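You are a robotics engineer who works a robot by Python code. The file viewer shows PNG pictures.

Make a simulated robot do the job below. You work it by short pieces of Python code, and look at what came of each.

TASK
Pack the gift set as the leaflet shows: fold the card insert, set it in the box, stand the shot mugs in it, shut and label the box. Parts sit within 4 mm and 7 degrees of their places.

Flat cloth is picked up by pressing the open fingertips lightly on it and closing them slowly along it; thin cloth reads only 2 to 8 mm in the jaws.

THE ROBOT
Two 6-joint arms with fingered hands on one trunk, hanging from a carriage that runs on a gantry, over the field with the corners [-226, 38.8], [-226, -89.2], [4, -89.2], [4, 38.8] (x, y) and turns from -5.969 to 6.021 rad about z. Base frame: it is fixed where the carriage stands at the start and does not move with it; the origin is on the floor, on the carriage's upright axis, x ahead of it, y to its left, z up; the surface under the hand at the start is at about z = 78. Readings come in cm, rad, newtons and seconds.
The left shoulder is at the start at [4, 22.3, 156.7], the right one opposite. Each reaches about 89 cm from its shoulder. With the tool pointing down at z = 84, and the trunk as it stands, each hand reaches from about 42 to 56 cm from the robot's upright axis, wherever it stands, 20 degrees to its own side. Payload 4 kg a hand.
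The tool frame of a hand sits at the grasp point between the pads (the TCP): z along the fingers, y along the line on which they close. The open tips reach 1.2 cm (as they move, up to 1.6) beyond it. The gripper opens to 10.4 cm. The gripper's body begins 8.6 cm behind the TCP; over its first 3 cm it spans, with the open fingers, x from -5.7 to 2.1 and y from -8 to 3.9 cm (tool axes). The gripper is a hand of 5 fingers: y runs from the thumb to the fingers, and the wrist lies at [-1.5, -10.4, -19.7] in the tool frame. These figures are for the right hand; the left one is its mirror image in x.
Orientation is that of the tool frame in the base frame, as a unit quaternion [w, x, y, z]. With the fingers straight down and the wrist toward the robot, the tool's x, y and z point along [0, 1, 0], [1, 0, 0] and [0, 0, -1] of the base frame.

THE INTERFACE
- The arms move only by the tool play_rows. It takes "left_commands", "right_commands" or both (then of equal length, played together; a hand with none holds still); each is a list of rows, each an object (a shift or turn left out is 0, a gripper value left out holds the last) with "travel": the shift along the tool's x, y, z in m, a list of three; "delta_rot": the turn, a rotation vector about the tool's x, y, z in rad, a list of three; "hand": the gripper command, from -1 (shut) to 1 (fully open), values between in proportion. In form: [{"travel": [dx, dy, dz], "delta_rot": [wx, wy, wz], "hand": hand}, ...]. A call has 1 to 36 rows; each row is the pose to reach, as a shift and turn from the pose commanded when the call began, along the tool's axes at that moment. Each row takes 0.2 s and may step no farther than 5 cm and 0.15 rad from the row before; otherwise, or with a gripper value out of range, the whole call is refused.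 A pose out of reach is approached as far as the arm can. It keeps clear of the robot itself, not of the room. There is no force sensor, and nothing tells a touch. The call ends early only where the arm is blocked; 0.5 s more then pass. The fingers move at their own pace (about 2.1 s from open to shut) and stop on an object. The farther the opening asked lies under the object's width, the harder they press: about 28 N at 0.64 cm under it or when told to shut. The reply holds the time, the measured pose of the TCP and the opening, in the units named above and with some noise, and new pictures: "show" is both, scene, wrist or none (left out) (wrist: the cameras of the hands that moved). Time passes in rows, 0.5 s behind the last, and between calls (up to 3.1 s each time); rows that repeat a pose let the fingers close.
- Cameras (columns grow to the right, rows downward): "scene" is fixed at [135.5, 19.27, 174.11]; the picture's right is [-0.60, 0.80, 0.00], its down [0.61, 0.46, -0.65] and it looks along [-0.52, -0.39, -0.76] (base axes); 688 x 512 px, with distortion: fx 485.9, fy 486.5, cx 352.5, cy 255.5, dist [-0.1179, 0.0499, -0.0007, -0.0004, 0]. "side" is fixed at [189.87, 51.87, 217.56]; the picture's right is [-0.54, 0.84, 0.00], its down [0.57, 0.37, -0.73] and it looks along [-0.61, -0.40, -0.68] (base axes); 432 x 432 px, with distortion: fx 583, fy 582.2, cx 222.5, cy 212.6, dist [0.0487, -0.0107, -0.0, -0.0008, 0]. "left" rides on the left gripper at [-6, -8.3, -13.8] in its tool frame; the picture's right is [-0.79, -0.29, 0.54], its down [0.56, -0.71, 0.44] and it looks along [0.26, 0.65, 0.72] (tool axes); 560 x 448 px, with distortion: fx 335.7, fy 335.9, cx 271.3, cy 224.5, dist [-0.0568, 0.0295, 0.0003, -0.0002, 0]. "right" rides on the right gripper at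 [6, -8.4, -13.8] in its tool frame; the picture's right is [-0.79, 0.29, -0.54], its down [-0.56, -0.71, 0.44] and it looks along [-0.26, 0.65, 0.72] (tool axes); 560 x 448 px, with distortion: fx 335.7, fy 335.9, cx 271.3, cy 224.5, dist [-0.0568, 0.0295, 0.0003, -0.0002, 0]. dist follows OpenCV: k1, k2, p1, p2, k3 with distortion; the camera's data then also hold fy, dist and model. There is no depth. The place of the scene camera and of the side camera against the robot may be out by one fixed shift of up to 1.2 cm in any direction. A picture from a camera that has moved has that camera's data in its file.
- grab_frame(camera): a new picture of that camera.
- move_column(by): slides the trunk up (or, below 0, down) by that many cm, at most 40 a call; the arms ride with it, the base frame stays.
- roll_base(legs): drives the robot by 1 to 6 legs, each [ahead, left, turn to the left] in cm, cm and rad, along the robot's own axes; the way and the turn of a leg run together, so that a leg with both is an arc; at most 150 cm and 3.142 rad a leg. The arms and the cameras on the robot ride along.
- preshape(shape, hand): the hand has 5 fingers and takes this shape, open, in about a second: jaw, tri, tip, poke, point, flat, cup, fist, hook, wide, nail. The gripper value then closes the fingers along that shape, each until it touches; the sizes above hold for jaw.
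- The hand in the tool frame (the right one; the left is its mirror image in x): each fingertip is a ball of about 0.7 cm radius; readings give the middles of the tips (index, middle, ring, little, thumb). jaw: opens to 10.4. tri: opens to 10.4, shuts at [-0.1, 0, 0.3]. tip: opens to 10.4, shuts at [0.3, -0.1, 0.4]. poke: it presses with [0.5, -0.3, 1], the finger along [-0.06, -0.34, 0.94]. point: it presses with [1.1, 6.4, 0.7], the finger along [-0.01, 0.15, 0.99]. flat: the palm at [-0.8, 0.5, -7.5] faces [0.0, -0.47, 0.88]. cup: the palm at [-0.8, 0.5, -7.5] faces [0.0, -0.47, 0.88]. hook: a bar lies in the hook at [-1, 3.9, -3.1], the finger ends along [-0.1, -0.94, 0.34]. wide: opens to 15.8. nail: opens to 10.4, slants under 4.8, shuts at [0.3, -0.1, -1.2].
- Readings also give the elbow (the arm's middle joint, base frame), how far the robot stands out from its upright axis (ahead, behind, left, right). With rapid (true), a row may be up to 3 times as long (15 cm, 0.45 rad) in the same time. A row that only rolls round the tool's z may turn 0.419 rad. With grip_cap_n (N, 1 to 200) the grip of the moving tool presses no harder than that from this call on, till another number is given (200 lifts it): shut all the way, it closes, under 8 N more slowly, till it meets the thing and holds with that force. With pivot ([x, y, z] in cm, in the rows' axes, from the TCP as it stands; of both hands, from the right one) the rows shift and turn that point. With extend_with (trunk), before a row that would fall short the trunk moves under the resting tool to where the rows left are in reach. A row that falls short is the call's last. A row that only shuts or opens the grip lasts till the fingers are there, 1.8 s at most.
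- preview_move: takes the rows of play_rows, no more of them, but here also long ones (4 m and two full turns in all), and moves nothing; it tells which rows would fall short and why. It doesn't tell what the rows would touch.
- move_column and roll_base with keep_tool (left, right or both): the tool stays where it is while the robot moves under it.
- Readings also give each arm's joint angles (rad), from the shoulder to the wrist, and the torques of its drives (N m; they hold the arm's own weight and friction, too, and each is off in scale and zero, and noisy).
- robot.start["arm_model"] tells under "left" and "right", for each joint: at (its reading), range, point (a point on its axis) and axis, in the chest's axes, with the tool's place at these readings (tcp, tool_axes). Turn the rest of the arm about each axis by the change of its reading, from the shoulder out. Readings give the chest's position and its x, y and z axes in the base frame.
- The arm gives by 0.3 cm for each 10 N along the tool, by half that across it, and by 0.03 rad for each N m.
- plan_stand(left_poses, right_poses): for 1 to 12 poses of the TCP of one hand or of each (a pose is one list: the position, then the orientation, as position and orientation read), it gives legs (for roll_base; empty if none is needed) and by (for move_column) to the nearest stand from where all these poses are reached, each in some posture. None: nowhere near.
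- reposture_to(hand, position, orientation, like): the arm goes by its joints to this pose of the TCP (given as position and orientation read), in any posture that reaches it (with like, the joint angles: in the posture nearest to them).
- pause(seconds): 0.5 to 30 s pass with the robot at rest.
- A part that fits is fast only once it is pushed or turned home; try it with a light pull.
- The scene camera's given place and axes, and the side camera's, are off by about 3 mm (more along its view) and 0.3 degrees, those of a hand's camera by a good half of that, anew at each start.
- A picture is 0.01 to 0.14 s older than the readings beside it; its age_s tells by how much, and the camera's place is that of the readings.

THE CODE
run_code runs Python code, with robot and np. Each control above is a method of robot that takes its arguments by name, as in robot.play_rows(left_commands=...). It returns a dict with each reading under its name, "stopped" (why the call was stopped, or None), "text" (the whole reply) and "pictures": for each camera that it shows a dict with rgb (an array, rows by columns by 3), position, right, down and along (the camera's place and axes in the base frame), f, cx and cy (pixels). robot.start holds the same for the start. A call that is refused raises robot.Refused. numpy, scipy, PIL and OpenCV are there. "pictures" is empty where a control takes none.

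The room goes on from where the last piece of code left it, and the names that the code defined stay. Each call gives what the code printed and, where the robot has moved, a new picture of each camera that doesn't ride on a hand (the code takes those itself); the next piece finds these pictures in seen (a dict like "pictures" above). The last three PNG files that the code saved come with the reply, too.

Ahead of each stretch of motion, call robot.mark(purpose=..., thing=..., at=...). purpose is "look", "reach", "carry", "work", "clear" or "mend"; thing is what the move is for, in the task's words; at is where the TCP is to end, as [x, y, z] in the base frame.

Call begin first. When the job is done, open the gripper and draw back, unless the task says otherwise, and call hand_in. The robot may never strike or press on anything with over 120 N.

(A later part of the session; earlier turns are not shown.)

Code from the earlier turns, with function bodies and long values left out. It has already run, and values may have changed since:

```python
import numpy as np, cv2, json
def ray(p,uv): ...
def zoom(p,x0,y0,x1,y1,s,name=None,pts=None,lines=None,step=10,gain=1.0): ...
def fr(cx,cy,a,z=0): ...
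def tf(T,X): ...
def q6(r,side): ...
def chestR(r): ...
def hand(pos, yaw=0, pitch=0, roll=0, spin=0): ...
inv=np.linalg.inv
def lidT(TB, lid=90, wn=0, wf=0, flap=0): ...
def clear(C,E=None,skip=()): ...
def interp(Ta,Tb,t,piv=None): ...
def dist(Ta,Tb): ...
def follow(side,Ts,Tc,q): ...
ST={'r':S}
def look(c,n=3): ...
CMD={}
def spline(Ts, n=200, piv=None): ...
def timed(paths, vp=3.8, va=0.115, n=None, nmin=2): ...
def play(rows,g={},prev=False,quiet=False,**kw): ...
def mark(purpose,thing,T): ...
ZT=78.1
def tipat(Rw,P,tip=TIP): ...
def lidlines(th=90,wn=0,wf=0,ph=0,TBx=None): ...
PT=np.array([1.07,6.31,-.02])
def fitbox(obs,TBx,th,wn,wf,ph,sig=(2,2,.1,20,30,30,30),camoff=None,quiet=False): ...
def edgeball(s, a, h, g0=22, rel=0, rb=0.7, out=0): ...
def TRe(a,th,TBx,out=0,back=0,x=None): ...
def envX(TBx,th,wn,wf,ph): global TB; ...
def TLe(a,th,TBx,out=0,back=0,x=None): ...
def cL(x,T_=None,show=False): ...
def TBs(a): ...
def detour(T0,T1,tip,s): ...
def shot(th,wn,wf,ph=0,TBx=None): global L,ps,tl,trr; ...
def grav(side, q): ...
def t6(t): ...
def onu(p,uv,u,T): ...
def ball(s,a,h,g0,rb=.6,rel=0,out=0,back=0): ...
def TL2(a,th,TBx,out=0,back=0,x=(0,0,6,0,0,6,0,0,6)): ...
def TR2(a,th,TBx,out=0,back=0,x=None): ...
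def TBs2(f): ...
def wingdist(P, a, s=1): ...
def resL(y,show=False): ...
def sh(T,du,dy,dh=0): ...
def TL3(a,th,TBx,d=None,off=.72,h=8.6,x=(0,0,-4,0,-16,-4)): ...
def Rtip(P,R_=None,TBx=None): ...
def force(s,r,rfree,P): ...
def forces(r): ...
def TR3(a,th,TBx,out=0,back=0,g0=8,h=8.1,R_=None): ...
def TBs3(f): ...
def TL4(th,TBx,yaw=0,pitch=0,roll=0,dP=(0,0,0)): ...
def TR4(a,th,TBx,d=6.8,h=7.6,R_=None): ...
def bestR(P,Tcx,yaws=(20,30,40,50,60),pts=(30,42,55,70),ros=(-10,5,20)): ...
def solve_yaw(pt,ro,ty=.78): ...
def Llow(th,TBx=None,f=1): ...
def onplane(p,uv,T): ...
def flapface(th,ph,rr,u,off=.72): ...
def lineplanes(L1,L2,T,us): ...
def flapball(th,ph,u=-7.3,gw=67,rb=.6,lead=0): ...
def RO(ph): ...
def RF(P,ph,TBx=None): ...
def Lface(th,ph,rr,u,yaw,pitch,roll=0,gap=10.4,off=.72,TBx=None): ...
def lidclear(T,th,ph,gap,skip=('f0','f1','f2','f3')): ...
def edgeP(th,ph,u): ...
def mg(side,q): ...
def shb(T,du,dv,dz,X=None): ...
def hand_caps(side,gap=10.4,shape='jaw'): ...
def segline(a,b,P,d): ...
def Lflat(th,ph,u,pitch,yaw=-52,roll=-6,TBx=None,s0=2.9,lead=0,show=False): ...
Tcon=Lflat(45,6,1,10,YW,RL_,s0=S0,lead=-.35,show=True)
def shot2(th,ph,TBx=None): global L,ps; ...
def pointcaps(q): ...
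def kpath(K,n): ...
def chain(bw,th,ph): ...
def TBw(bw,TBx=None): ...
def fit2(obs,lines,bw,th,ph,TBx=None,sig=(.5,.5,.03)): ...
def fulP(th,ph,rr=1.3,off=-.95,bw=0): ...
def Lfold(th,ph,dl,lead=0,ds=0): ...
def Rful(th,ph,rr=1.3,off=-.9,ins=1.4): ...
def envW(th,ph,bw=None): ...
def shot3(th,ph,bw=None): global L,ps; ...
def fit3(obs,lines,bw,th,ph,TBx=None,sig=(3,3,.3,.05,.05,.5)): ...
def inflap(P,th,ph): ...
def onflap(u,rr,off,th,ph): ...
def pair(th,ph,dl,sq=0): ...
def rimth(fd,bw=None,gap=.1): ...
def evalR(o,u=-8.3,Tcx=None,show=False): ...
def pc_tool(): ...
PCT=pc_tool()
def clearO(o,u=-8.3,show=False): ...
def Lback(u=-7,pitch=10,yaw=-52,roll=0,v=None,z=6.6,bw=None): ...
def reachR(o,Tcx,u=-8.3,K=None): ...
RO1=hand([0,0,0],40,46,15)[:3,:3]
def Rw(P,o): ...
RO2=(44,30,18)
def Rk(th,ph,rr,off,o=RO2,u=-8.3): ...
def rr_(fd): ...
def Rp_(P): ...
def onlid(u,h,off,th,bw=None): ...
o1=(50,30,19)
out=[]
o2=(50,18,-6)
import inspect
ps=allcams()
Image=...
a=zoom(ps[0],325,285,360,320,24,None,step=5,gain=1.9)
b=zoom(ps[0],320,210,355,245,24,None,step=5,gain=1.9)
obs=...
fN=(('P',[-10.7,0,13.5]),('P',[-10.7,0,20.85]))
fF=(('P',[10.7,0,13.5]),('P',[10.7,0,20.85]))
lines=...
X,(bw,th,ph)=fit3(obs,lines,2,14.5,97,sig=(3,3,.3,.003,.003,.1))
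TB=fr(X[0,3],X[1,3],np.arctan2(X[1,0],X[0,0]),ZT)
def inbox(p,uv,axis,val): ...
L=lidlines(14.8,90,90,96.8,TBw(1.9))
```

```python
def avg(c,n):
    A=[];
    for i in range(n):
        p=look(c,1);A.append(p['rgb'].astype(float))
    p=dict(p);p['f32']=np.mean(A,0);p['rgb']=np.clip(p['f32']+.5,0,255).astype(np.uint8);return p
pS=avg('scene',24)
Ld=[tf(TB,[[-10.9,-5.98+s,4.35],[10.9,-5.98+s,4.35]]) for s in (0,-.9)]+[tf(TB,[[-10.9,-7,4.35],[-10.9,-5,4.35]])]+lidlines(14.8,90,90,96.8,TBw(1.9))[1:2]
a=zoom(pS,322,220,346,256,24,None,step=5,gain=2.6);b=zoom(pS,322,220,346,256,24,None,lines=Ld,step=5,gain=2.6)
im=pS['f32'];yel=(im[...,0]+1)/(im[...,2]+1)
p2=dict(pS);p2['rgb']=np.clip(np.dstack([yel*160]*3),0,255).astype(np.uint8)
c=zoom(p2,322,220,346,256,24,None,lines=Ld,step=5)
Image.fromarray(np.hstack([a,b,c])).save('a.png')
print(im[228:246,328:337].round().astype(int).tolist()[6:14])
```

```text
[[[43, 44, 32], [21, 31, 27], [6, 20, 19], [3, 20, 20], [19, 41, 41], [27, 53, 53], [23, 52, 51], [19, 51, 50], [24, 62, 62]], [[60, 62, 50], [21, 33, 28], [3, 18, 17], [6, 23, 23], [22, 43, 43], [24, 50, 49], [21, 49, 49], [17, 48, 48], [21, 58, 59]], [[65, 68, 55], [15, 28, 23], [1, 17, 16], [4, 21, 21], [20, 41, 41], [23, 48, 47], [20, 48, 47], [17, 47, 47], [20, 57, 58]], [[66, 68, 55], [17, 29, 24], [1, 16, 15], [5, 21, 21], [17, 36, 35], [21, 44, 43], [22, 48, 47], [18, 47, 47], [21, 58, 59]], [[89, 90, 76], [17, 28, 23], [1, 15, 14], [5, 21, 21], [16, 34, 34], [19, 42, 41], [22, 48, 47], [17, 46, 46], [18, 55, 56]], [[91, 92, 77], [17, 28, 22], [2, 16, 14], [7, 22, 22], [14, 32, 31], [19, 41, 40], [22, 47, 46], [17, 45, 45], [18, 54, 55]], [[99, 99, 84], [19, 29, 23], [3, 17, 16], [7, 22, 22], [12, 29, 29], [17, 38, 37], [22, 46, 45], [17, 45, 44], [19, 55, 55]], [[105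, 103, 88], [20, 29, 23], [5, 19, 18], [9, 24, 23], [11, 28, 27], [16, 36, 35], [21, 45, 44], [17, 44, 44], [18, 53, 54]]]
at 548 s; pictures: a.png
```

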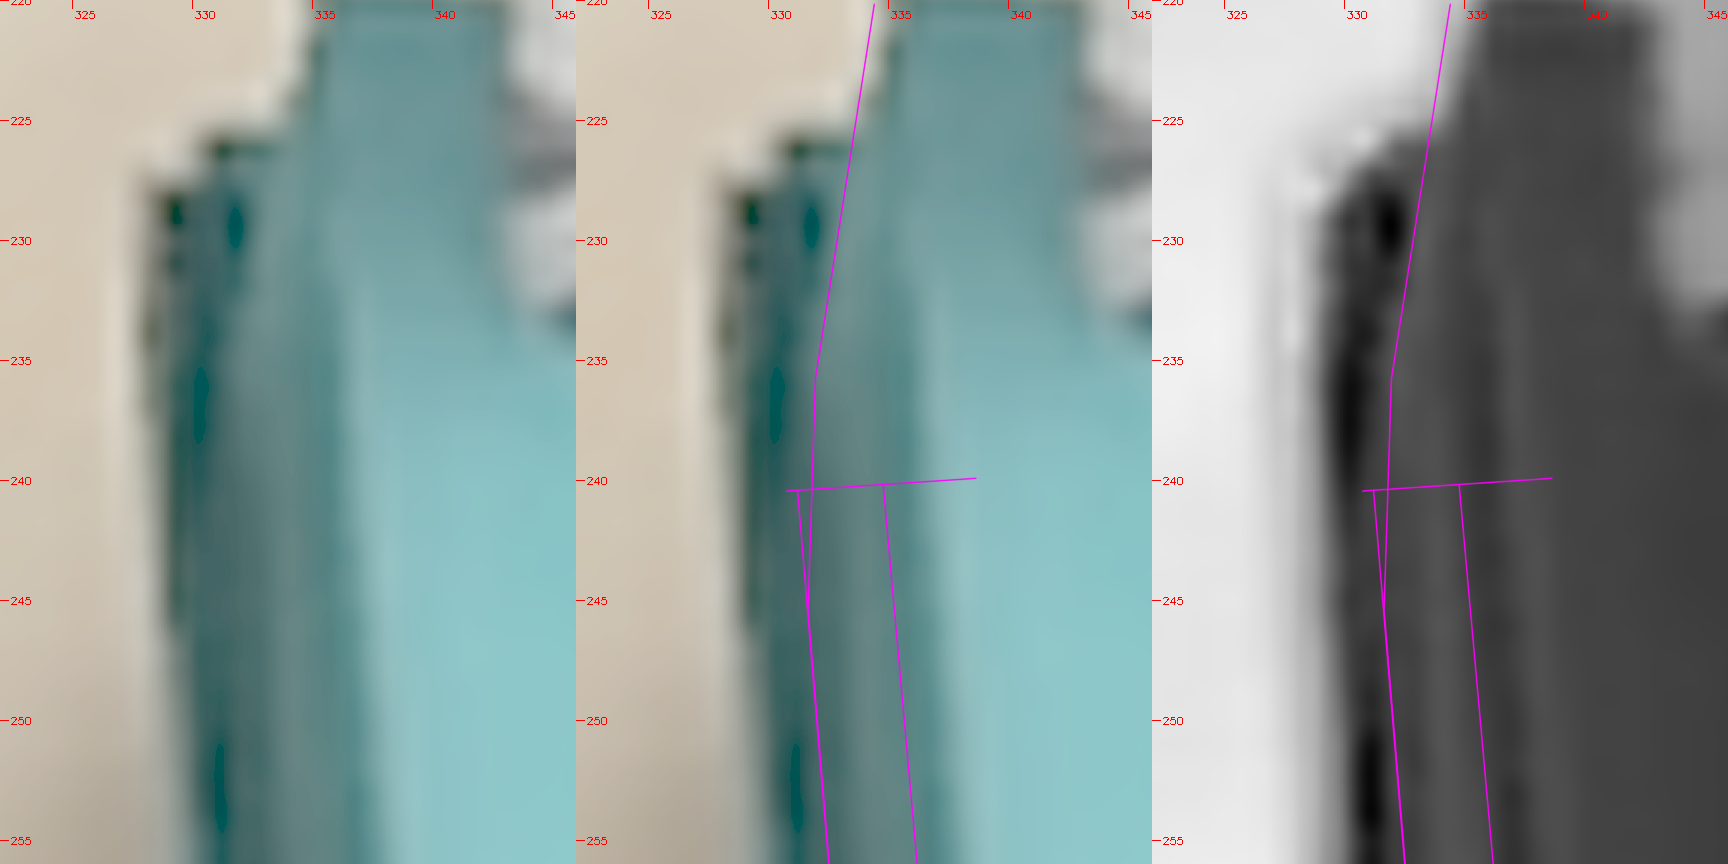

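```python
BW=1.9
r=ST['r'];qr=q6(r,'right');ql=q6(r,'left');Tc=chestR(r)
print(PT,o1,o2,RO2)
CAMP=np.array([6,-8.4,-13.8]);CR_=np.array([[-0.79,0.29,-0.54],[-0.56,-0.71,0.44],[-0.26,0.65,0.72]])
def camview(T,Pb):
    c=tf(T,CAMP);P=tf(inv(T),tf(TB,Pb))-CAMP;x=P@CR_.T;return tf(inv(TB),c).round(1),(np.array([271.3,224.5])+335.7*x[...,:2]/x[...,2:]).round(0).tolist()
for o,P in [((50,18,-6),[-7,-3.7,14.5]),((50,30,19),[-8,-7.5,12]),((50,30,19),[-7,-5,14.5]),((60,18,0),[-7,-5,14.5]),((70,18,0),[-7,-5,14.5]),((70,10,0),[-5,-5,14.5]),((65,10,10),[-5,-5,14.5])]:
    T=Rw(np.array(P,float),o);Q=follow('right',[T],Tc,qr)
    print(o,P,camview(T,np.array([[-10,-6.8,4.35],[10,-6.8,4.35]])),Q)
```

```text
[ 1.07  6.31 -0.02] (50, 30, 19) (50, 18, -6) (44, 30, 18)
(50, 18, -6) [-7, -3.7, 14.5] (array([-25.9,  -0.5,  22.5]), [[204.0, 335.0], [267.0, 214.0]]) [[ 0.68 -0.01  1.47  0.66 -1.43 -0.81]]
(50, 30, 19) [-8, -7.5, 12] (array([-27.9,  -7.1,  17.9]), [[231.0, 311.0], [268.0, 212.0]]) [[ 0.78  0.17  1.04  1.21 -1.29 -0.8 ]]
(50, 30, 19) [-7, -5, 14.5] (array([-26.9,  -4.6,  20.4]), [[253.0, 363.0], [280.0, 241.0]]) [[ 0.73  0.13  1.22  1.14 -1.32 -0.68]]
(60, 18, 0) [-7, -5, 14.5] (array([-25.9,  -5.9,  23.1]), [[196.0, 329.0], [286.0, 227.0]]) [[ 0.87  0.07  1.14  0.89 -1.49 -0.96]]
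(70, 18, 0) [-7, -5, 14.5] (array([-25.4,  -9.2,  23.1]), [[188.0, 325.0], [302.0, 246.0]]) [[ 1.06  0.09  0.78  0.97 -1.54 -1.22]]
(70, 10, 0) [-5, -5, 14.5] (array([-22.2,  -8.5,  25.5]), [[170.0, 327.0], [306.0, 234.0]]) [[ 1.22  0.02  0.53  0.79 -1.49 -1.24]]
(65, 10, 10) [-5, -5, 14.5] (array([-21.7,  -8.9,  26.2]), [[199.0, 342.0], [319.0, 226.0]]) None
at 548 s; pictures: none, as the robot has not moved
```

```python
def findpics():
    out=[]
    for k,v in list(globals().items()):
        def rec(v,name,d=0):
            if isinstance(v,dict) and 'rgb' in v and 'position' in v: out.append((name,v))
            elif isinstance(v,dict) and d<2:
                for kk,vv in list(v.items())[:12]: rec(vv,name+'.'+str(kk),d+1)
            elif isinstance(v,(list,tuple)) and d<2 and len(v)<20:
                for i,vv in enumerate(v): rec(vv,name+'[%d]'%i,d+1)
        rec(v,k)
    u=[];
    for n,p in out:
        if not any(p['rgb'] is q['rgb'] for _,q in u):u.append((n,p))
    return u
U=findpics();print([(n,p['rgb'].shape[1]) for n,p in U])
tiles=[]
for n,p in U:
    im=p['rgb']
    if im.shape[1]==688: im=im[150:370,260:480]
    elif im.shape[1]==432: im=im[130:300,140:310]
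    im=cv2.resize(np.ascontiguousarray(im),(240,240),interpolation=cv2.INTER_AREA if im.shape[1]>240 else cv2.INTER_CUBIC);cv2.putText(im,n,(3,14),0,.5,(255,0,0),1);tiles.append(im)
while len(tiles)%7:tiles.append(np.zeros((240,240,3),np.uint8))
Image.fromarray(np.vstack([np.hstack(tiles[i:i+7]) for i in range(0,len(tiles),7)])).save('a.png')
import os;print(os.listdir('.'))
```

```text
[('seen.scene', 688), ('seen.side', 432), ('S', 688), ('p', 560), ('sc', 688), ('R.pictures.right', 560), ('P0.scene', 688), ('P0.side', 432), ('P0.left', 560), ('P0.right', 560), ('obs[0][0]', 688), ('obs[6][0]', 560), ('sd', 432), ('ob[0][0]', 688), ('ob[7][0]', 560), ('RC', 560), ('LC', 560), ('p1', 432), ('p2', 688), ('Rh1', 560), ('RAW.right1', 560), ('g.pictures.left', 560), ('Rh2', 560), ('Rh3', 560), ('Rh4', 560), ('Rh5', 560), ('Rh6', 560), ('Llid', 560), ('ps[1]', 432), ('ps[3]', 560), ('s0', 688), ('s1_', 432), ('obsL[0][0]', 560), ('oR[0][0]', 560), ('oS[0][0]', 688), ('oL[0][0]', 560), ('Rr', 560), ('g_.pictures.right', 560), ('obsS[0][0]', 688), ('obsR[0][0]', 560), ('ps0[0]', 688), ('ps0[1]', 432), ('ps0[2]', 560), ('ps0[3]', 560), ('SI', 432), ('pS', 688), ('p0', 688)]
['s3.png', 'now.json', '.link', 's0.png', 'r.png', '.new', 'a.png', '.mark', 'c.png', 'a_right.png', '.shown', 's2.png', 's1.png', 'l.png', 'printed.txt', 'a_scene.png', 'pics', 'b.png', 'a_left.png']
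at 548 s; pictures: a.png
```

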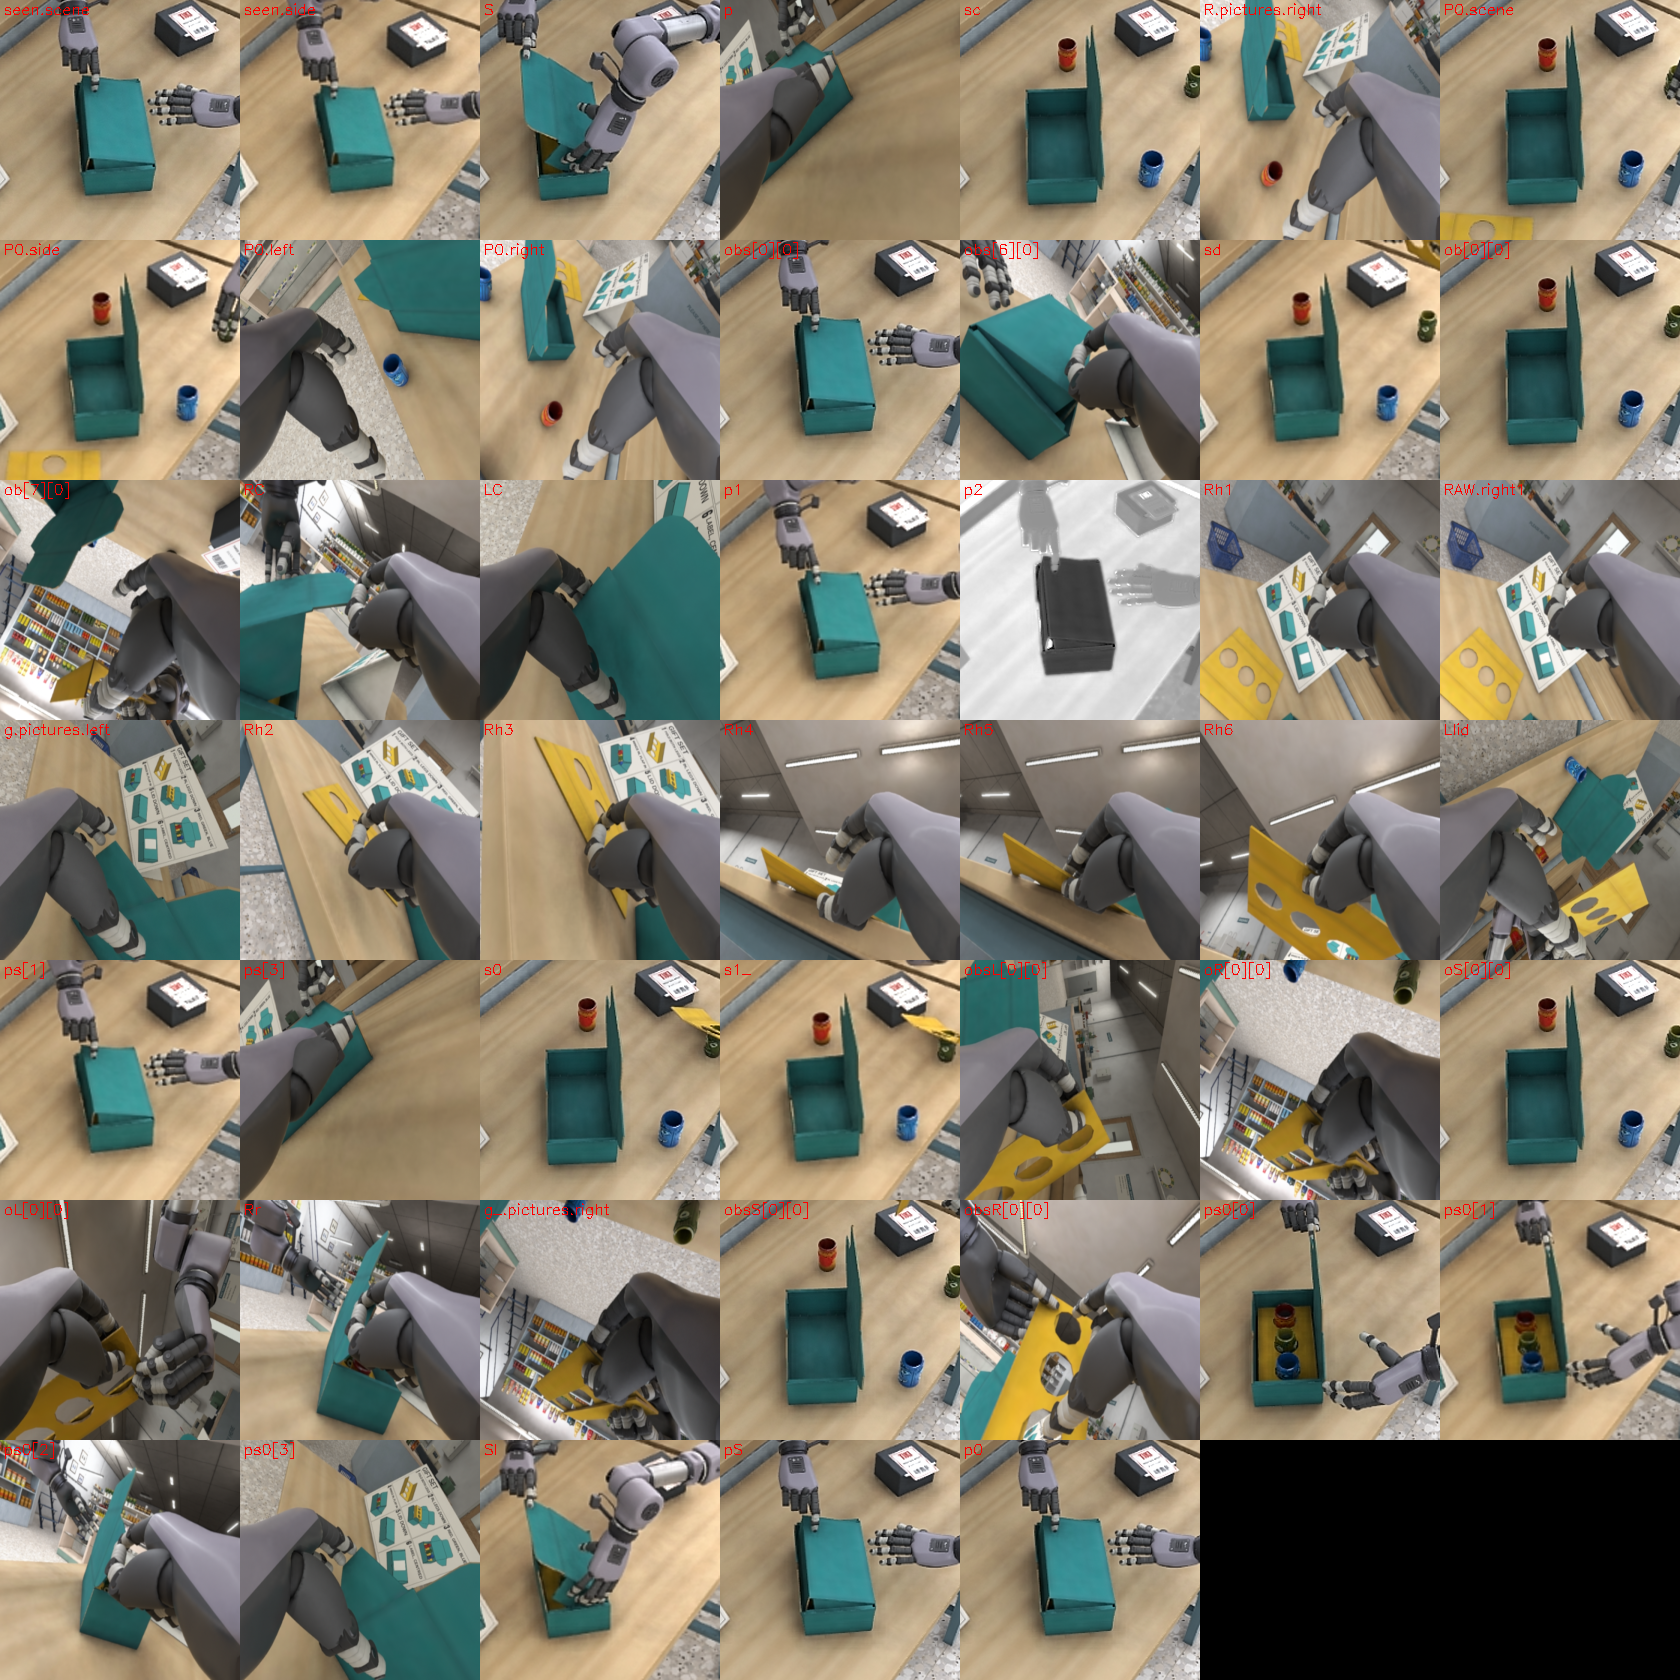

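```python
T1=shb(CMD['right'],.4,0,2.2)
print(follow('right',[T1],Tc,qr),tf(inv(TB),tf(T1,PT)))
mark('mend','box lid',T1)
r=play({'right':[interp(CMD['right'],T1,.8),T1,T1]})
shot3(14.8,96.8)
```

```text
[[ 0.71 -0.06  1.42  0.62 -1.41 -0.82]] [-5.08 -2.97 14.51]
t 548.7 stopped None base [3.76, -18.36, -0.049] chest [3.56, -18.27, 119.91]
right [71.26, -33.79, 90.81] [0.103, 0.331, 0.929, 0.128] gap 9.59 q [ 0.71 -0.06  1.41  0.61 -1.4  -0.82]
right meas-cmd [ 0.08 -0.16  0.05] [-0.13 -0.05 -0.2 ]
left tips [[-7.7, 10.7, 8.0], [-5.8, 8.9, 7.5], [-3.1, 8.9, 7.2], [-0.0, 10.5, 7.2], [-8.6, 15.8, 8.9]] right [-5.36 -3.13 14.43]
[[-1.45, 9.61, -2.5], [0.97, 10.59, -2.0], [3.54, 9.71, -2.41], [5.88, 7.49, -3.63], [-4.11, 5.74, -4.72]] [1.15, 6.06, 0.01]
left dt [ 0.1  -0.55 -0.31  0.03  0.02 -0.02] F on thing (box axes) [-0.4 -1.3 -0.6]
right dt [ 0.46  0.37 -0.87 -0.1  -0.05  0.06] F on thing (box axes) [ 0.6 -0.3 -1. ]
at 549 s; pictures: scene, side, a.png, b.png, c.png
```

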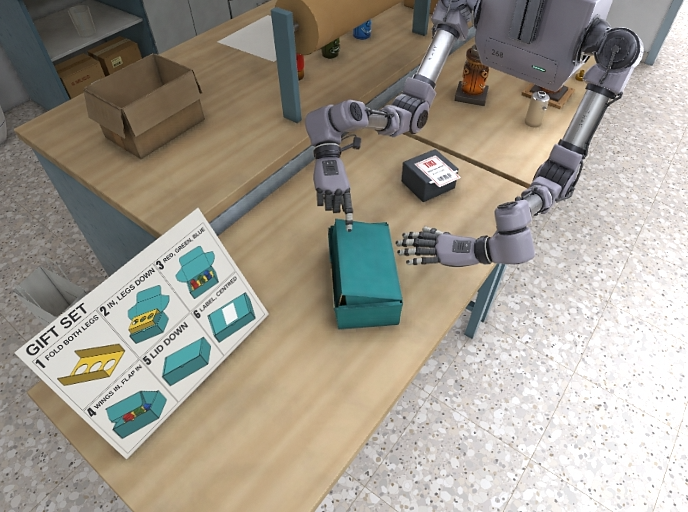

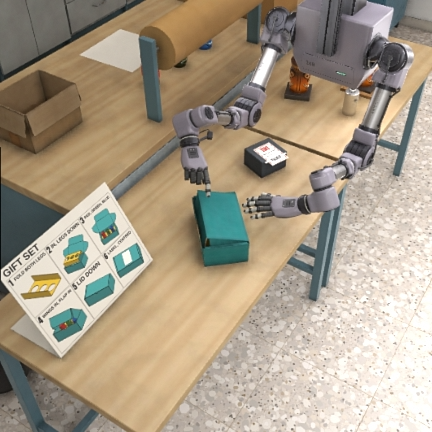

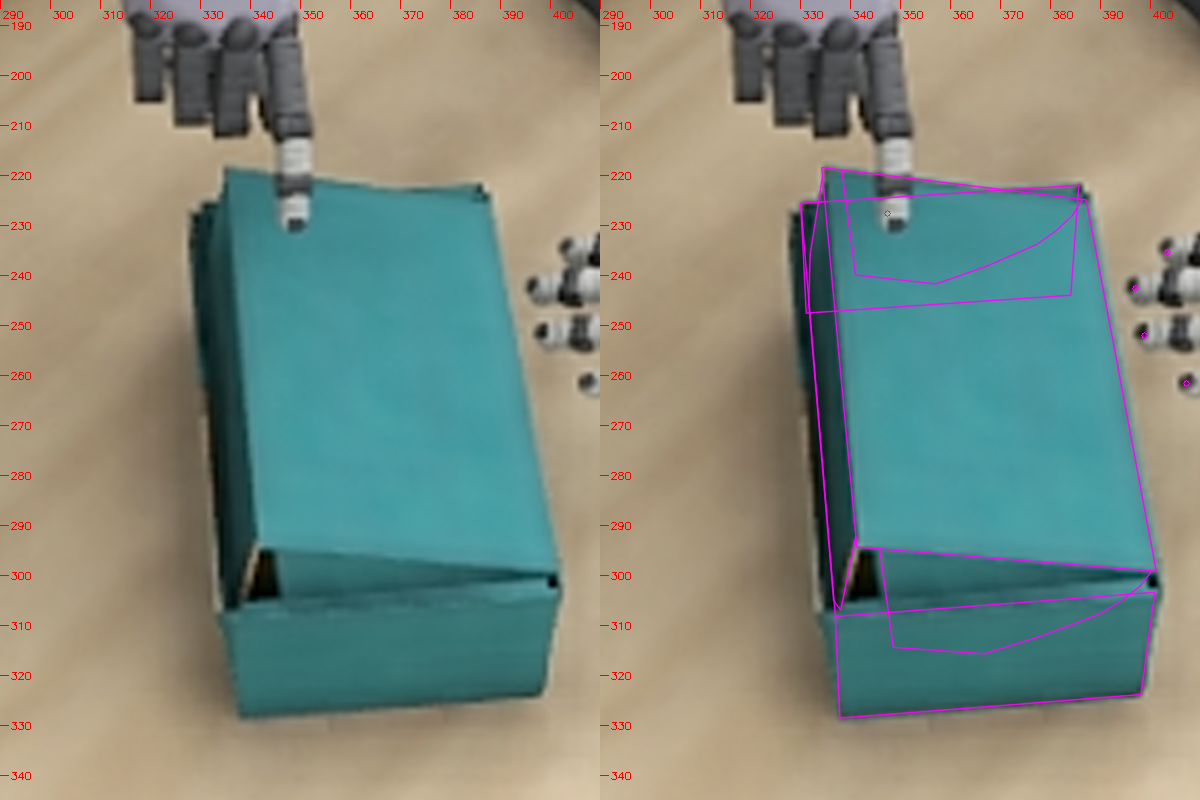

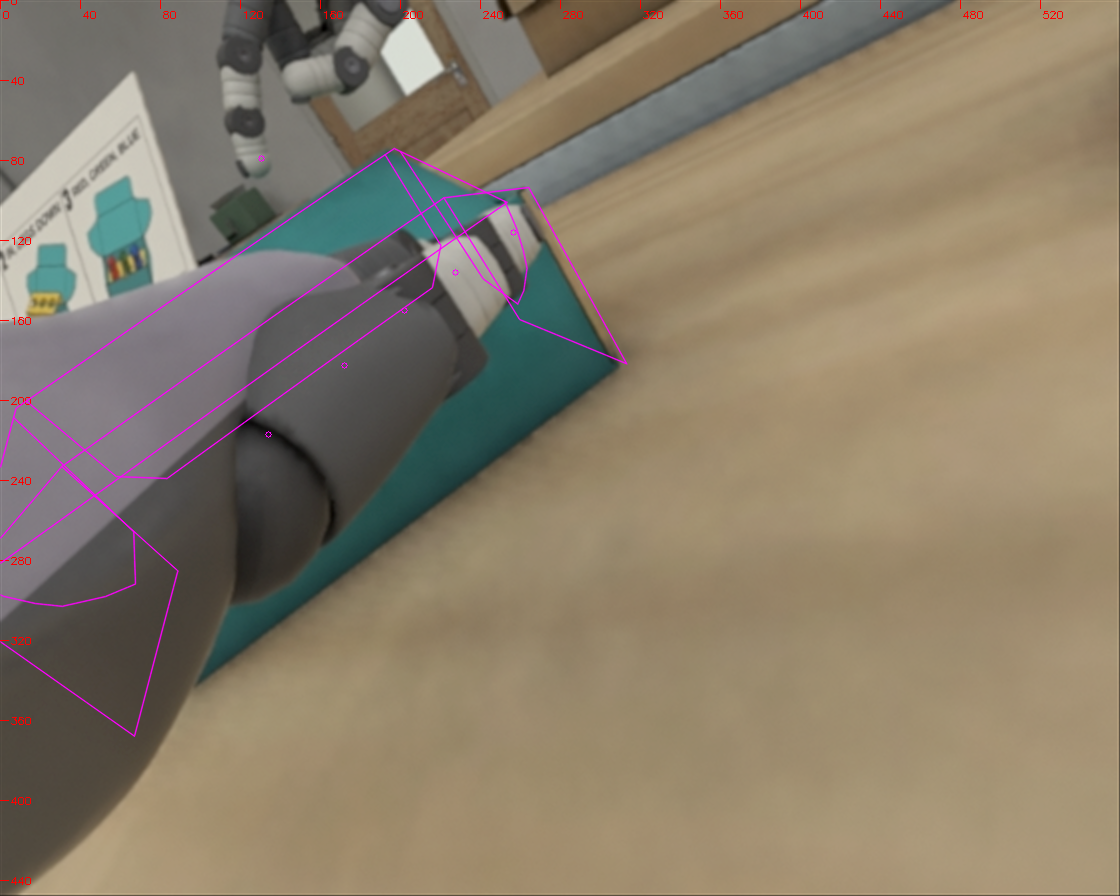

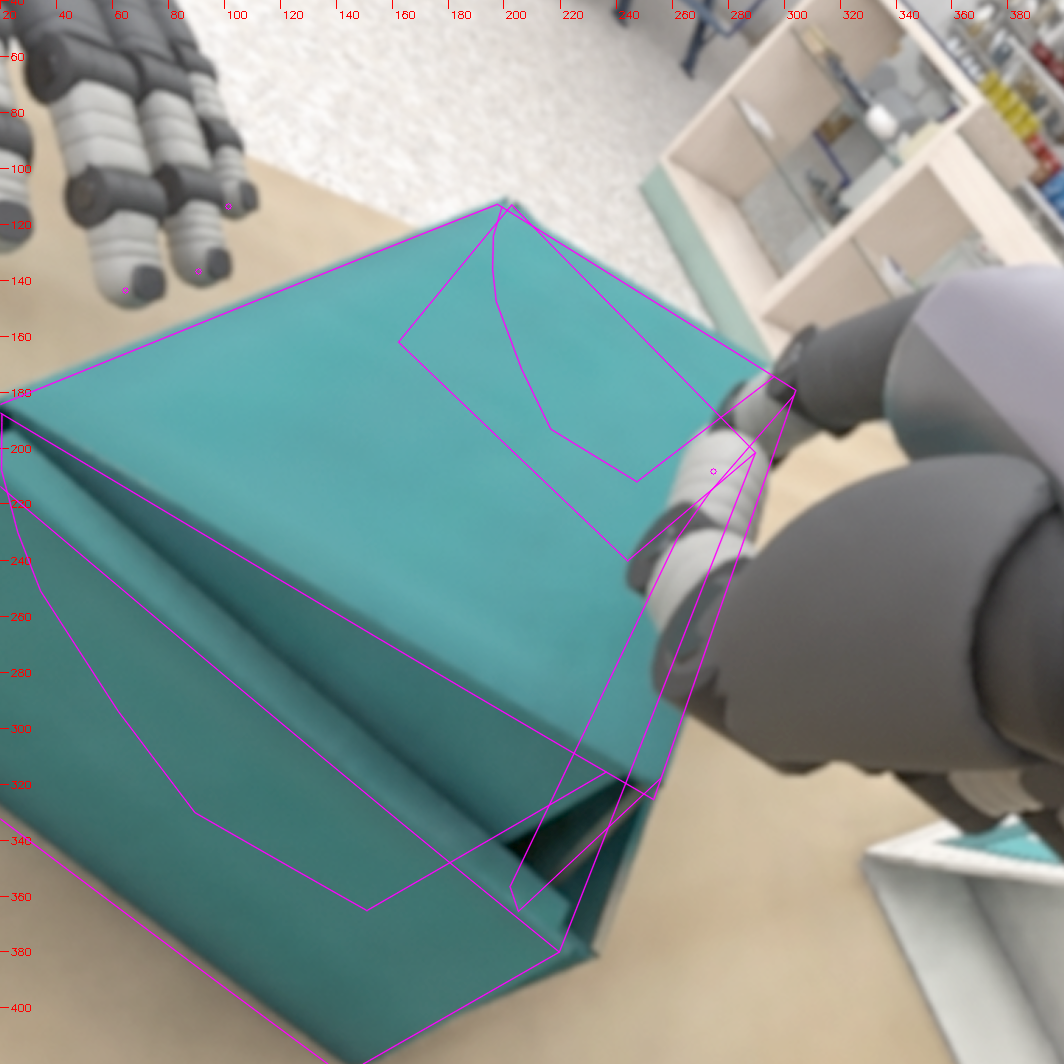

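```python
pS2=avg('scene',24)
d=pS2['f32']-pS['f32']
p2=dict(pS);p2['rgb']=np.clip(128+d*8,0,255).astype(np.uint8)
a=zoom(pS,320,215,352,315,10,None,step=10,gain=2.6);b=zoom(pS2,320,215,352,315,10,None,step=10,gain=2.6);c=zoom(p2,320,215,352,315,10,None,step=10)
Image.fromarray(np.hstack([a,b,c])).save('a.png')
for P_ in (pS,pS2):
    print(P_['f32'][236:250,329:335,0].round().astype(int).T)
pR=avg('right',10)
zoom(pR,185,300,265,400,10,'b.png',step=10,gain=2.8)
```

```text
[[15 17 17 17 19 20 21 23 24 24 33 53 53 59]
 [ 1  1  1  2  3  5  7 10 10  9 11 12 13 15]
 [ 4  5  5  7  7  9  8  8  8  9  8  6  6  4]
 [20 17 16 14 12 11 11 11 10 11 10  9 10  9]
 [23 21 19 19 17 16 15 14 14 14 13 12 12 12]
 [20 22 22 22 22 21 22 23 23 22 24 23 23 23]]
[[23 24 22 22 25 23 23 24 26 27 35 53 52 57]
 [ 9  9  9 11 12 13 13 15 16 13 14 14 13 13]
 [ 6  6  7  9 11 13 15 13 13 12 11 10  8  6]
 [21 19 18 17 16 16 15 15 14 13 12 12 11 10]
 [23 23 22 22 21 21 21 20 19 19 17 17 16 15]
 [21 21 21 21 20 21 20 21 20 22 21 21 21 21]]
at 549 s; pictures: a.png, b.png
```

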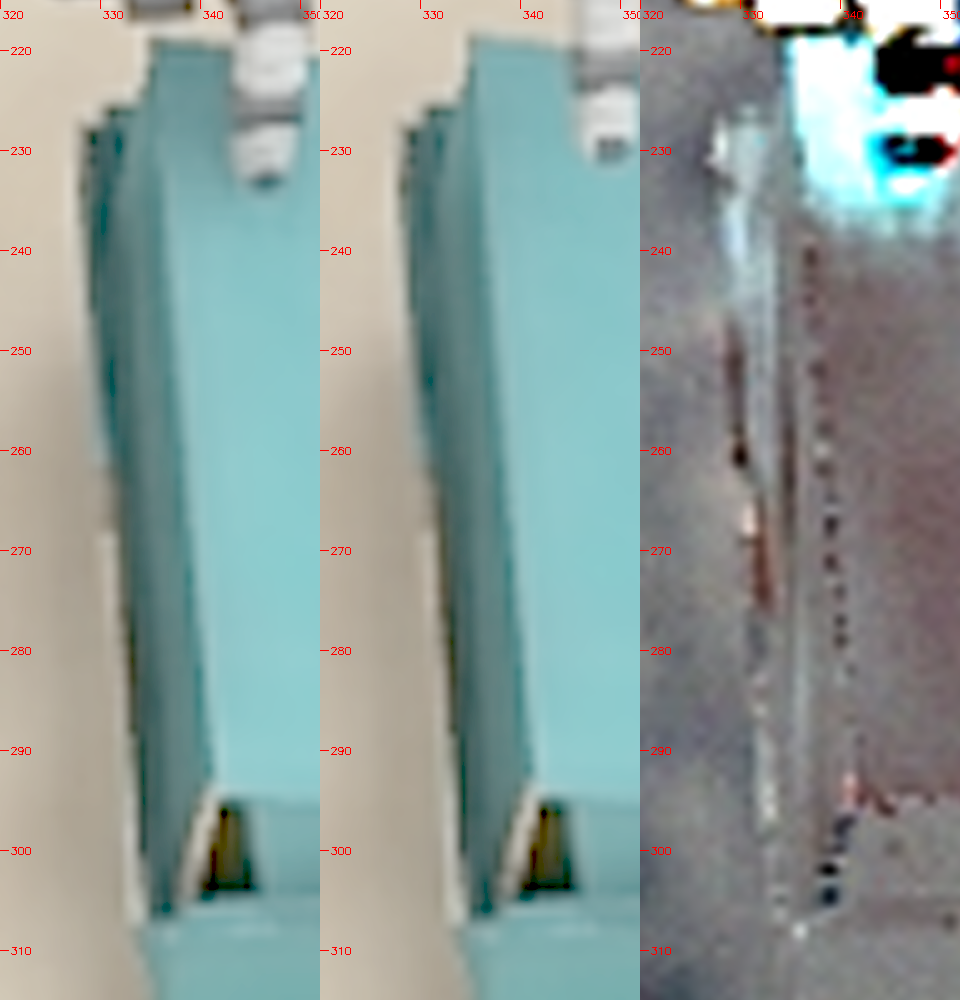

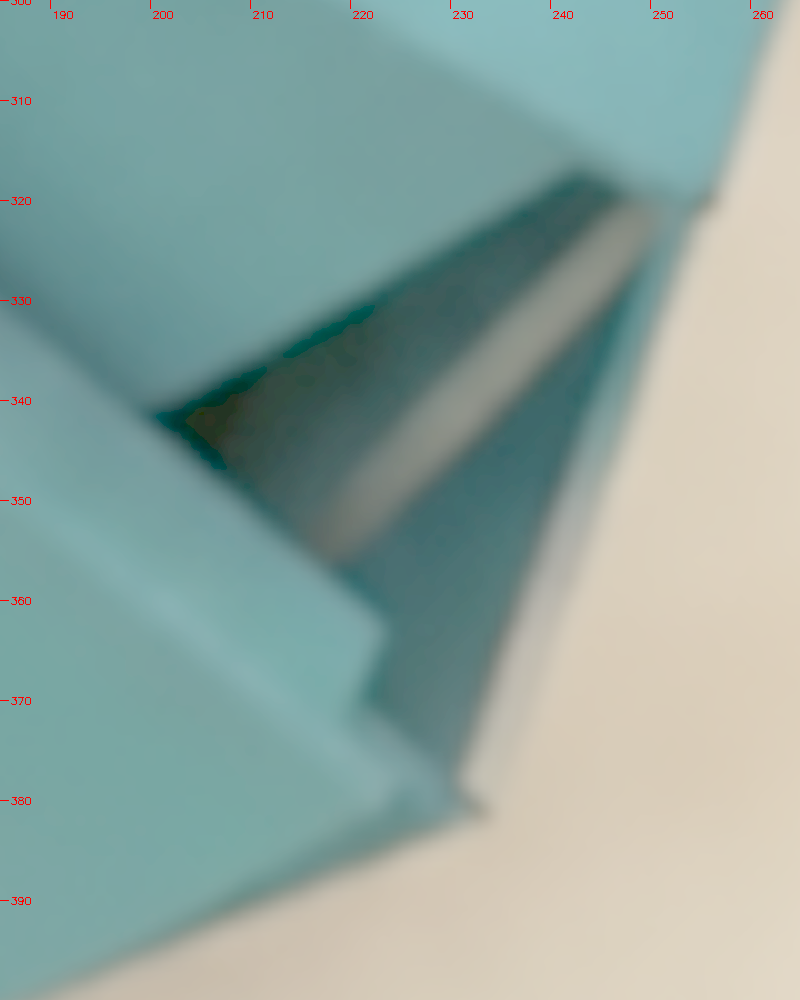

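```python
from matplotlib.path import Path as MP
```

```text
Traceback (most recent call last):
  File "code407", line 1, in <module>
    from matplotlib.path import Path as MP
ModuleNotFoundError: No module named 'matplotlib'
at 549 s; pictures: none, as the robot has not moved
```

```python
HM=np.array([(240,245),(262,195),(283,178),(310,156),(345,140),(560,180),(560,448),(450,430),(400,350),(330,322),(275,305),(252,280)],np.float32)
qr=q6(ST['r'],'right');Tcon=Rk(14.8,96.8,2.3,.82,RO1,-8);print('con',tf(inv(TB),tf(Tcon,PT)),follow('right',[Tcon],Tc,qr),RO1)
out=[]
for yaw in range(26,62,4):
  for pit in (14,18,22,26,30,34):
    for rol in (0,8,14,19):
      R_=hand([0,0,0],yaw,pit,rol)[:3,:3]
      for z in (10,12,14,17):
        for u in(-8,-5):
          T=tipat(R_,tf(TB,[u,-8,z]),PT);c,_=camview(T,np.array([[10,-6.8,4.35]]));v=-8+(-7.0-c[1])
          if v>-7.5 and z<13:continue
          T=tipat(R_,tf(TB,[u,v,z]),PT);c,uv=camview(T,np.array([[10,-6.8,4.35]]))
          dd=-cv2.pointPolygonTest(HM,tuple(map(float,uv[0])),True)
          if dd<10:continue
          a=dist(CMD['right'],T);b=dist(T,Tcon);out.append((a[0]+b[0]+20*(a[1]+b[1]),yaw,pit,rol,u,round(v,1),z,c.tolist(),uv,round(dd),T))
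out.sort(key=lambda x:x[0]);n=0
for o in out:
    Q=follow('right',[o[-1]],Tc,qr)
    if Q is None or mg('right',Q[0])<.1:continue
    print(np.round(o[0],1),o[1:-1],Q);n+=1
    if n>12:break
a=dist(CMD['right'],Tcon);print(a[0]+20*a[1])
```

```text
Traceback (most recent call last):
  File "code408", line 2, in <module>
    qr=q6(ST['r'],'right');Tcon=Rk(14.8,96.8,2.3,.82,RO1,-8);print('con',tf(inv(TB),tf(Tcon,PT)),follow('right',[Tcon],Tc,qr),RO1)
                                ~~^^^^^^^^^^^^^^^^^^^^^^^^^^
  File "code373", line 6, in Rk
    def Rk(th,ph,rr,off,o=RO2,u=-8.3):return Rw(onflap(u,rr,off,th,ph),o)
                                             ~~^^^^^^^^^^^^^^^^^^^^^^^^^^
  File "code363", line 3, in Rw
    def Rw(P,o):return tipat(hand([0,0,0],*o)[:3,:3],tf(TB,P),PT)
                             ~~~~^^^^^^^^^^^^
  File "code8", line 61, in hand
    T=np.eye(4);T[:3,:3]=Rot.from_euler('z',yaw,degrees=True).as_matrix()@Rot.from_euler('x',roll,degrees=True).as_matrix()@Rot.from_euler('y',-pitch,degrees=True).as_matrix()@RD@Rot.from_euler('z',spin,degrees=True).as_matrix();T[:3,3]=pos;return T
                ~^^^^^^^
ValueError: could not broadcast input array from shape (3,3,3) into shape (3,3)
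at 549 s; pictures: none, as the robot has not moved
```

```python
OF=(50,30,19)
qr=q6(ST['r'],'right');Tcon=Rk(14.8,96.8,2.3,.82,OF,-8);print('con',tf(inv(TB),tf(Tcon,PT)),follow('right',[Tcon],Tc,qr))
out=[]
for yaw in range(26,62,4):
  for pit in (14,18,22,26,30,34):
    for rol in (0,8,14,19):
      R_=hand([0,0,0],yaw,pit,rol)[:3,:3]
      for z in (10,12,14,17):
        for u in(-8,-5):
          T=tipat(R_,tf(TB,[u,-8,z]),PT);c,_=camview(T,np.array([[10,-6.8,4.35]]));v=-8+(-7.0-c[1])
          if v>-7.5 and z<13:continue
          T=tipat(R_,tf(TB,[u,v,z]),PT);c,uv=camview(T,np.array([[10,-6.8,4.35]]))
          dd=-cv2.pointPolygonTest(HM,tuple(map(float,uv[0])),True)
          if dd<10:continue
          a=dist(CMD['right'],T);b=dist(T,Tcon);out.append((a[0]+b[0]+20*(a[1]+b[1]),yaw,pit,rol,u,round(v,1),z,c.tolist(),uv,round(dd),T))
out.sort(key=lambda x:x[0]);n=0
for o in out:
    Q=follow('right',[o[-1]],Tc,qr)
    if Q is None or mg('right',Q[0])<.1:continue
    print(np.round(o[0],1),o[1:-1],Q);n+=1
    if n>12:break
a=dist(CMD['right'],Tcon);print(a[0]+20*a[1])
```

```text
con [-8.   -7.01  9.55] [[ 0.76  0.17  0.99  1.22 -1.26 -0.86]]
20.1 (46, 26, 14, -8, np.float64(-9.0), 10, [-27.4, -7.0, 17.0], [[254.0, 178.0]], 18) [[ 0.77  0.16  1.06  1.08 -1.25 -0.81]]
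20.1 (46, 26, 14, -8, np.float64(-9.0), 12, [-27.4, -7.0, 19.0], [[248.0, 193.0]], 14) [[ 0.77  0.16  1.11  1.07 -1.28 -0.76]]
20.3 (46, 22, 14, -8, np.float64(-8.7), 10, [-27.0, -7.0, 18.2], [[263.0, 170.0]], 19) [[ 0.79  0.14  1.06  1.01 -1.3  -0.78]]
20.4 (46, 30, 19, -8, np.float64(-8.8), 10, [-27.8, -7.0, 15.9], [[253.0, 190.0]], 10) [[ 0.75  0.17  1.03  1.19 -1.21 -0.81]]
20.5 (46, 26, 14, -5, np.float64(-9.0), 12, [-24.4, -7.0, 19.0], [[244.0, 202.0]], 14) [[ 0.85  0.11  0.97  1.04 -1.23 -0.81]]
20.5 (50, 18, 8, -8, np.float64(-8.1), 10, [-26.6, -7.0, 19.2], [[280.0, 166.0]], 11) [[ 0.83  0.11  1.05  0.91 -1.37 -0.86]]
20.5 (46, 22, 14, -8, np.float64(-8.7), 12, [-27.0, -7.0, 20.2], [[257.0, 185.0]], 11) [[ 0.8   0.14  1.11  1.   -1.34 -0.73]]
20.7 (46, 30, 14, -8, np.float64(-9.3), 12, [-27.8, -7.0, 17.6], [[239.0, 201.0]], 19) [[ 0.74  0.17  1.11  1.14 -1.22 -0.8 ]]
20.8 (46, 22, 14, -5, np.float64(-8.7), 10, [-24.0, -7.0, 18.2], [[259.0, 179.0]], 14) [[ 0.89  0.09  0.89  0.98 -1.25 -0.83]]
20.9 (46, 30, 14, -8, np.float64(-9.3), 10, [-27.8, -7.0, 15.6], [[245.0, 187.0]], 19) [[ 0.74  0.17  1.05  1.16 -1.19 -0.86]]
21.0 (46, 26, 14, -5, np.float64(-9.0), 10, [-24.4, -7.0, 17.0], [[250.0, 186.0]], 15) [[ 0.86  0.11  0.9   1.05 -1.2  -0.87]]
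21.0 (46, 26, 14, -5, np.float64(-9.0), 14, [-24.4, -7.0, 21.0], [[237.0, 217.0]], 14) [[ 0.86  0.11  1.02  1.02 -1.26 -0.76]]
21.0 (46, 26, 14, -8, np.float64(-9.0), 14, [-27.4, -7.0, 21.0], [[242.0, 207.0]], 13) [[ 0.78  0.16  1.16  1.06 -1.31 -0.71]]
17.112137688868806
at 549 s; pictures: none, as the robot has not moved
```

```python
r=ST['r'];qr=q6(r,'right');ql=q6(r,'left')
UR=-5.4
def clrR(T,E):return clear([(tf(T,a),tf(T,b),c,n) for a,b,c,n in PCT],E)
E=envW(15,96.8);print(E.keys())
Tcon=Rk(15,96.8,2.2,.95,OF,UR);Tvia=Rw(np.array([UR,-7.0,13.2]),(50,26,10));Tv2=Rw(np.array([UR,-7.35,10.8]),OF)
PRs=spline([CMD['right'],Tvia,Tv2,Tcon],40,PT)
Q=follow('right',PRs,Tc,qr);print(Q[::8].round(2),min(mg('right',q) for q in Q))
for T in PRs[::4]+[PRs[-1]]:print(tf(inv(TB),tf(T,PT)).round(1),clrR(T,E)[:3])
tl=tf(inv(TB),tf(CMD['left'],np.array(r['left_fingertips'])));print(tl.round(2))
Lc=shb(CMD['left'],0,-.95,0);print(follow('left',[Lc],Tc,ql))
for th,ph in[(15,105),(18,108),(18,112)]:
    T=Rk(th,ph,2.2,.3,OF,UR);print(th,ph,follow('right',[T],Tc,Q[-1]),clrR(Rk(th,ph,2.2,.82,OF,UR),envW(th,ph))[:4])
```

```text
dict_keys(['table', 'counter', 'roll', 'front', 'back', 'wallN', 'wallF', 'printer', 'tiki', 'tiki2', 'leaflet', 'leaflet2', 'lid', 'flap', 'wingN0', 'wingN1', 'wingN2', 'wingF0', 'wingF1', 'wingF2', 'post', 'post2', 'mugs'])
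[[ 0.71 -0.06  1.42  0.62 -1.41 -0.82]
 [ 0.75  0.02  1.3   0.77 -1.36 -0.81]
 [ 0.79  0.07  1.18  0.91 -1.32 -0.82]
 [ 0.82  0.1   1.07  1.03 -1.29 -0.83]
 [ 0.85  0.13  0.92  1.16 -1.26 -0.86]] 0.345153001550233
[-5.1 -3.  14.5] [(2.7, 'fc', 'lid'), (2.8, 'fc', 'flap'), (3.4, 'fc', 'wingN0')]
[-5.2 -4.  14.5] [(2.6, 'fc', 'lid'), (2.7, 'fc', 'flap'), (3.6, 'fc', 'wingN0')]
[-5.2 -4.9 14.3] [(2.6, 'fc', 'lid'), (2.7, 'fc', 'flap'), (3.9, 'th', 'wingN0')]
[-5.3 -5.7 14.1] [(2.7, 'th', 'lid'), (2.8, 'th', 'flap'), (3.7, 'th', 'wingN0')]
[-5.4 -6.4 13.8] [(2.4, 'th', 'flap'), (2.4, 'th', 'lid'), (3.6, 'th', 'wingN0')]
[-5.4 -6.8 13.5] [(2.1, 'th', 'lid'), (2.2, 'th', 'flap'), (3.5, 'th', 'wingN0')]
[-5.4 -7.  13.1] [(1.8, 'th', 'flap'), (1.8, 'th', 'lid'), (3.4, 'th', 'wingN0')]
[-5.4 -7.2 12.5] [(1.4, 'th', 'flap'), (1.4, 'th', 'lid'), (3.1, 'th', 'wingN0')]
[-5.4 -7.3 11.7] [(0.9, 'th', 'flap'), (0.9, 'th', 'lid'), (2.7, 'th', 'wingN0')]
[-5.4 -7.3 10.7] [(0.7, 'th', 'flap'), (0.8, 'th', 'lid'), (2.3, 'fc', 'front')]
[-5.4 -7.1  9.7] [(0.3, 'th', 'flap'), (0.9, 'th', 'lid'), (1.6, 'th', 'front')]
[[-7.57 10.9   7.88]
 [-5.71  9.05  7.45]
 [-2.98  9.09  7.14]
 [ 0.1  10.64  7.11]
 [-8.44 15.93  8.85]]
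[[ 0.45 -0.02  1.5   0.93 -1.48 -0.91]]
15 105 [[ 0.81  0.12  0.92  1.18 -1.23 -0.88]] [(0.0, 'th', 'flap'), (0.7, 'f0', 'lid'), (1.4, 'fc', 'wallN')]
18 108 [[ 0.8   0.12  0.96  1.17 -1.24 -0.85]] [(0.0, 'th', 'flap'), (0.7, 'f0', 'lid'), (1.3, 'fc', 'front')]
18 112 [[ 0.79  0.11  0.97  1.17 -1.24 -0.85]] [(-0.0, 'th', 'flap'), (0.5, 'f0', 'lid'), (1.2, 'fc', 'front')]
at 549 s; pictures: none, as the robot has not moved
```

```python
OF=(54,30,19)
Tcon=Rk(15,96.8,2.2,.8,OF,UR);Tvia=Rw(np.array([UR,-7.0,13.2]),(52,26,10));Tv2=Rw(np.array([UR,-7.3,10.8]),OF)
PRs=spline([CMD['right'],Tvia,Tv2,Tcon],40,PT)
Q=follow('right',PRs,Tc,qr);print(Q[-1],min(mg('right',q) for q in Q),min(clrR(T,E)[0] for T in PRs),clrR(Tcon,E)[:4])
Lc=shb(CMD['left'],0,-.95,0);PLs=[interp(CMD['left'],Lc,s) for s in np.linspace(0,1,len(PRs))]
if min(mg('right',q) for q in Q)>.1:
    mark('mend','lid flap',Tcon)
    r=play(timed({'left':PLs,'right':PRs},vp=2.5,va=.1));print('reach' in r['text'])
    shot3(15,96.8)
```

```text
[ 0.99  0.13  0.59  1.24 -1.27 -1.07] 0.345153001550233 (0.4, 'th', 'flap') [(0.4, 'th', 'flap'), (1.0, 'f0', 'lid'), (1.6, 'th', 'front')]
t 550.8 stopped None base [3.76, -18.36, -0.049] chest [3.59, -18.28, 119.92]
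left [61.29, -12.77, 79.76] [0.201, 0.958, 0.201, -0.03] gap 9.62 q [ 0.45 -0.02  1.49  0.93 -1.48 -0.91]
right [73.41, -35.96, 84.54] [-0.072, 0.337, 0.892, 0.293] gap 0.01 q [ 0.98  0.13  0.61  1.24 -1.26 -1.06]
left meas-cmd [ 0.15 -0.1  -0.16] [-0.11 -0.1   0.16]
right meas-cmd [ 0.13 -0.16  0.09] [ 0.08 -0.04 -0.27]
False
left tips [[-7.5, 9.8, 7.7], [-5.7, 7.9, 7.2], [-2.9, 8.0, 7.0], [0.2, 9.5, 7.0], [-8.4, 14.8, 8.7]] right [-5.4  -7.27  9.95]
[[-1.45, 9.61, -2.5], [0.96, 10.57, -1.9], [3.54, 9.71, -2.41], [5.88, 7.49, -3.63], [-4.11, 5.74, -4.72]] [1.06, 6.4, -0.16]
left dt [ 0.52 -0.99 -0.11  0.04  0.1  -0.01] F on thing (box axes) [-0.3 -1.7 -0.4]
right dt [-0.7  -1.01 -0.67 -0.6   0.2  -0.06] F on thing (box axes) [ 2.  -0.4 -3.1]
at 551 s; pictures: scene, side, a.png, b.png, c.png
```

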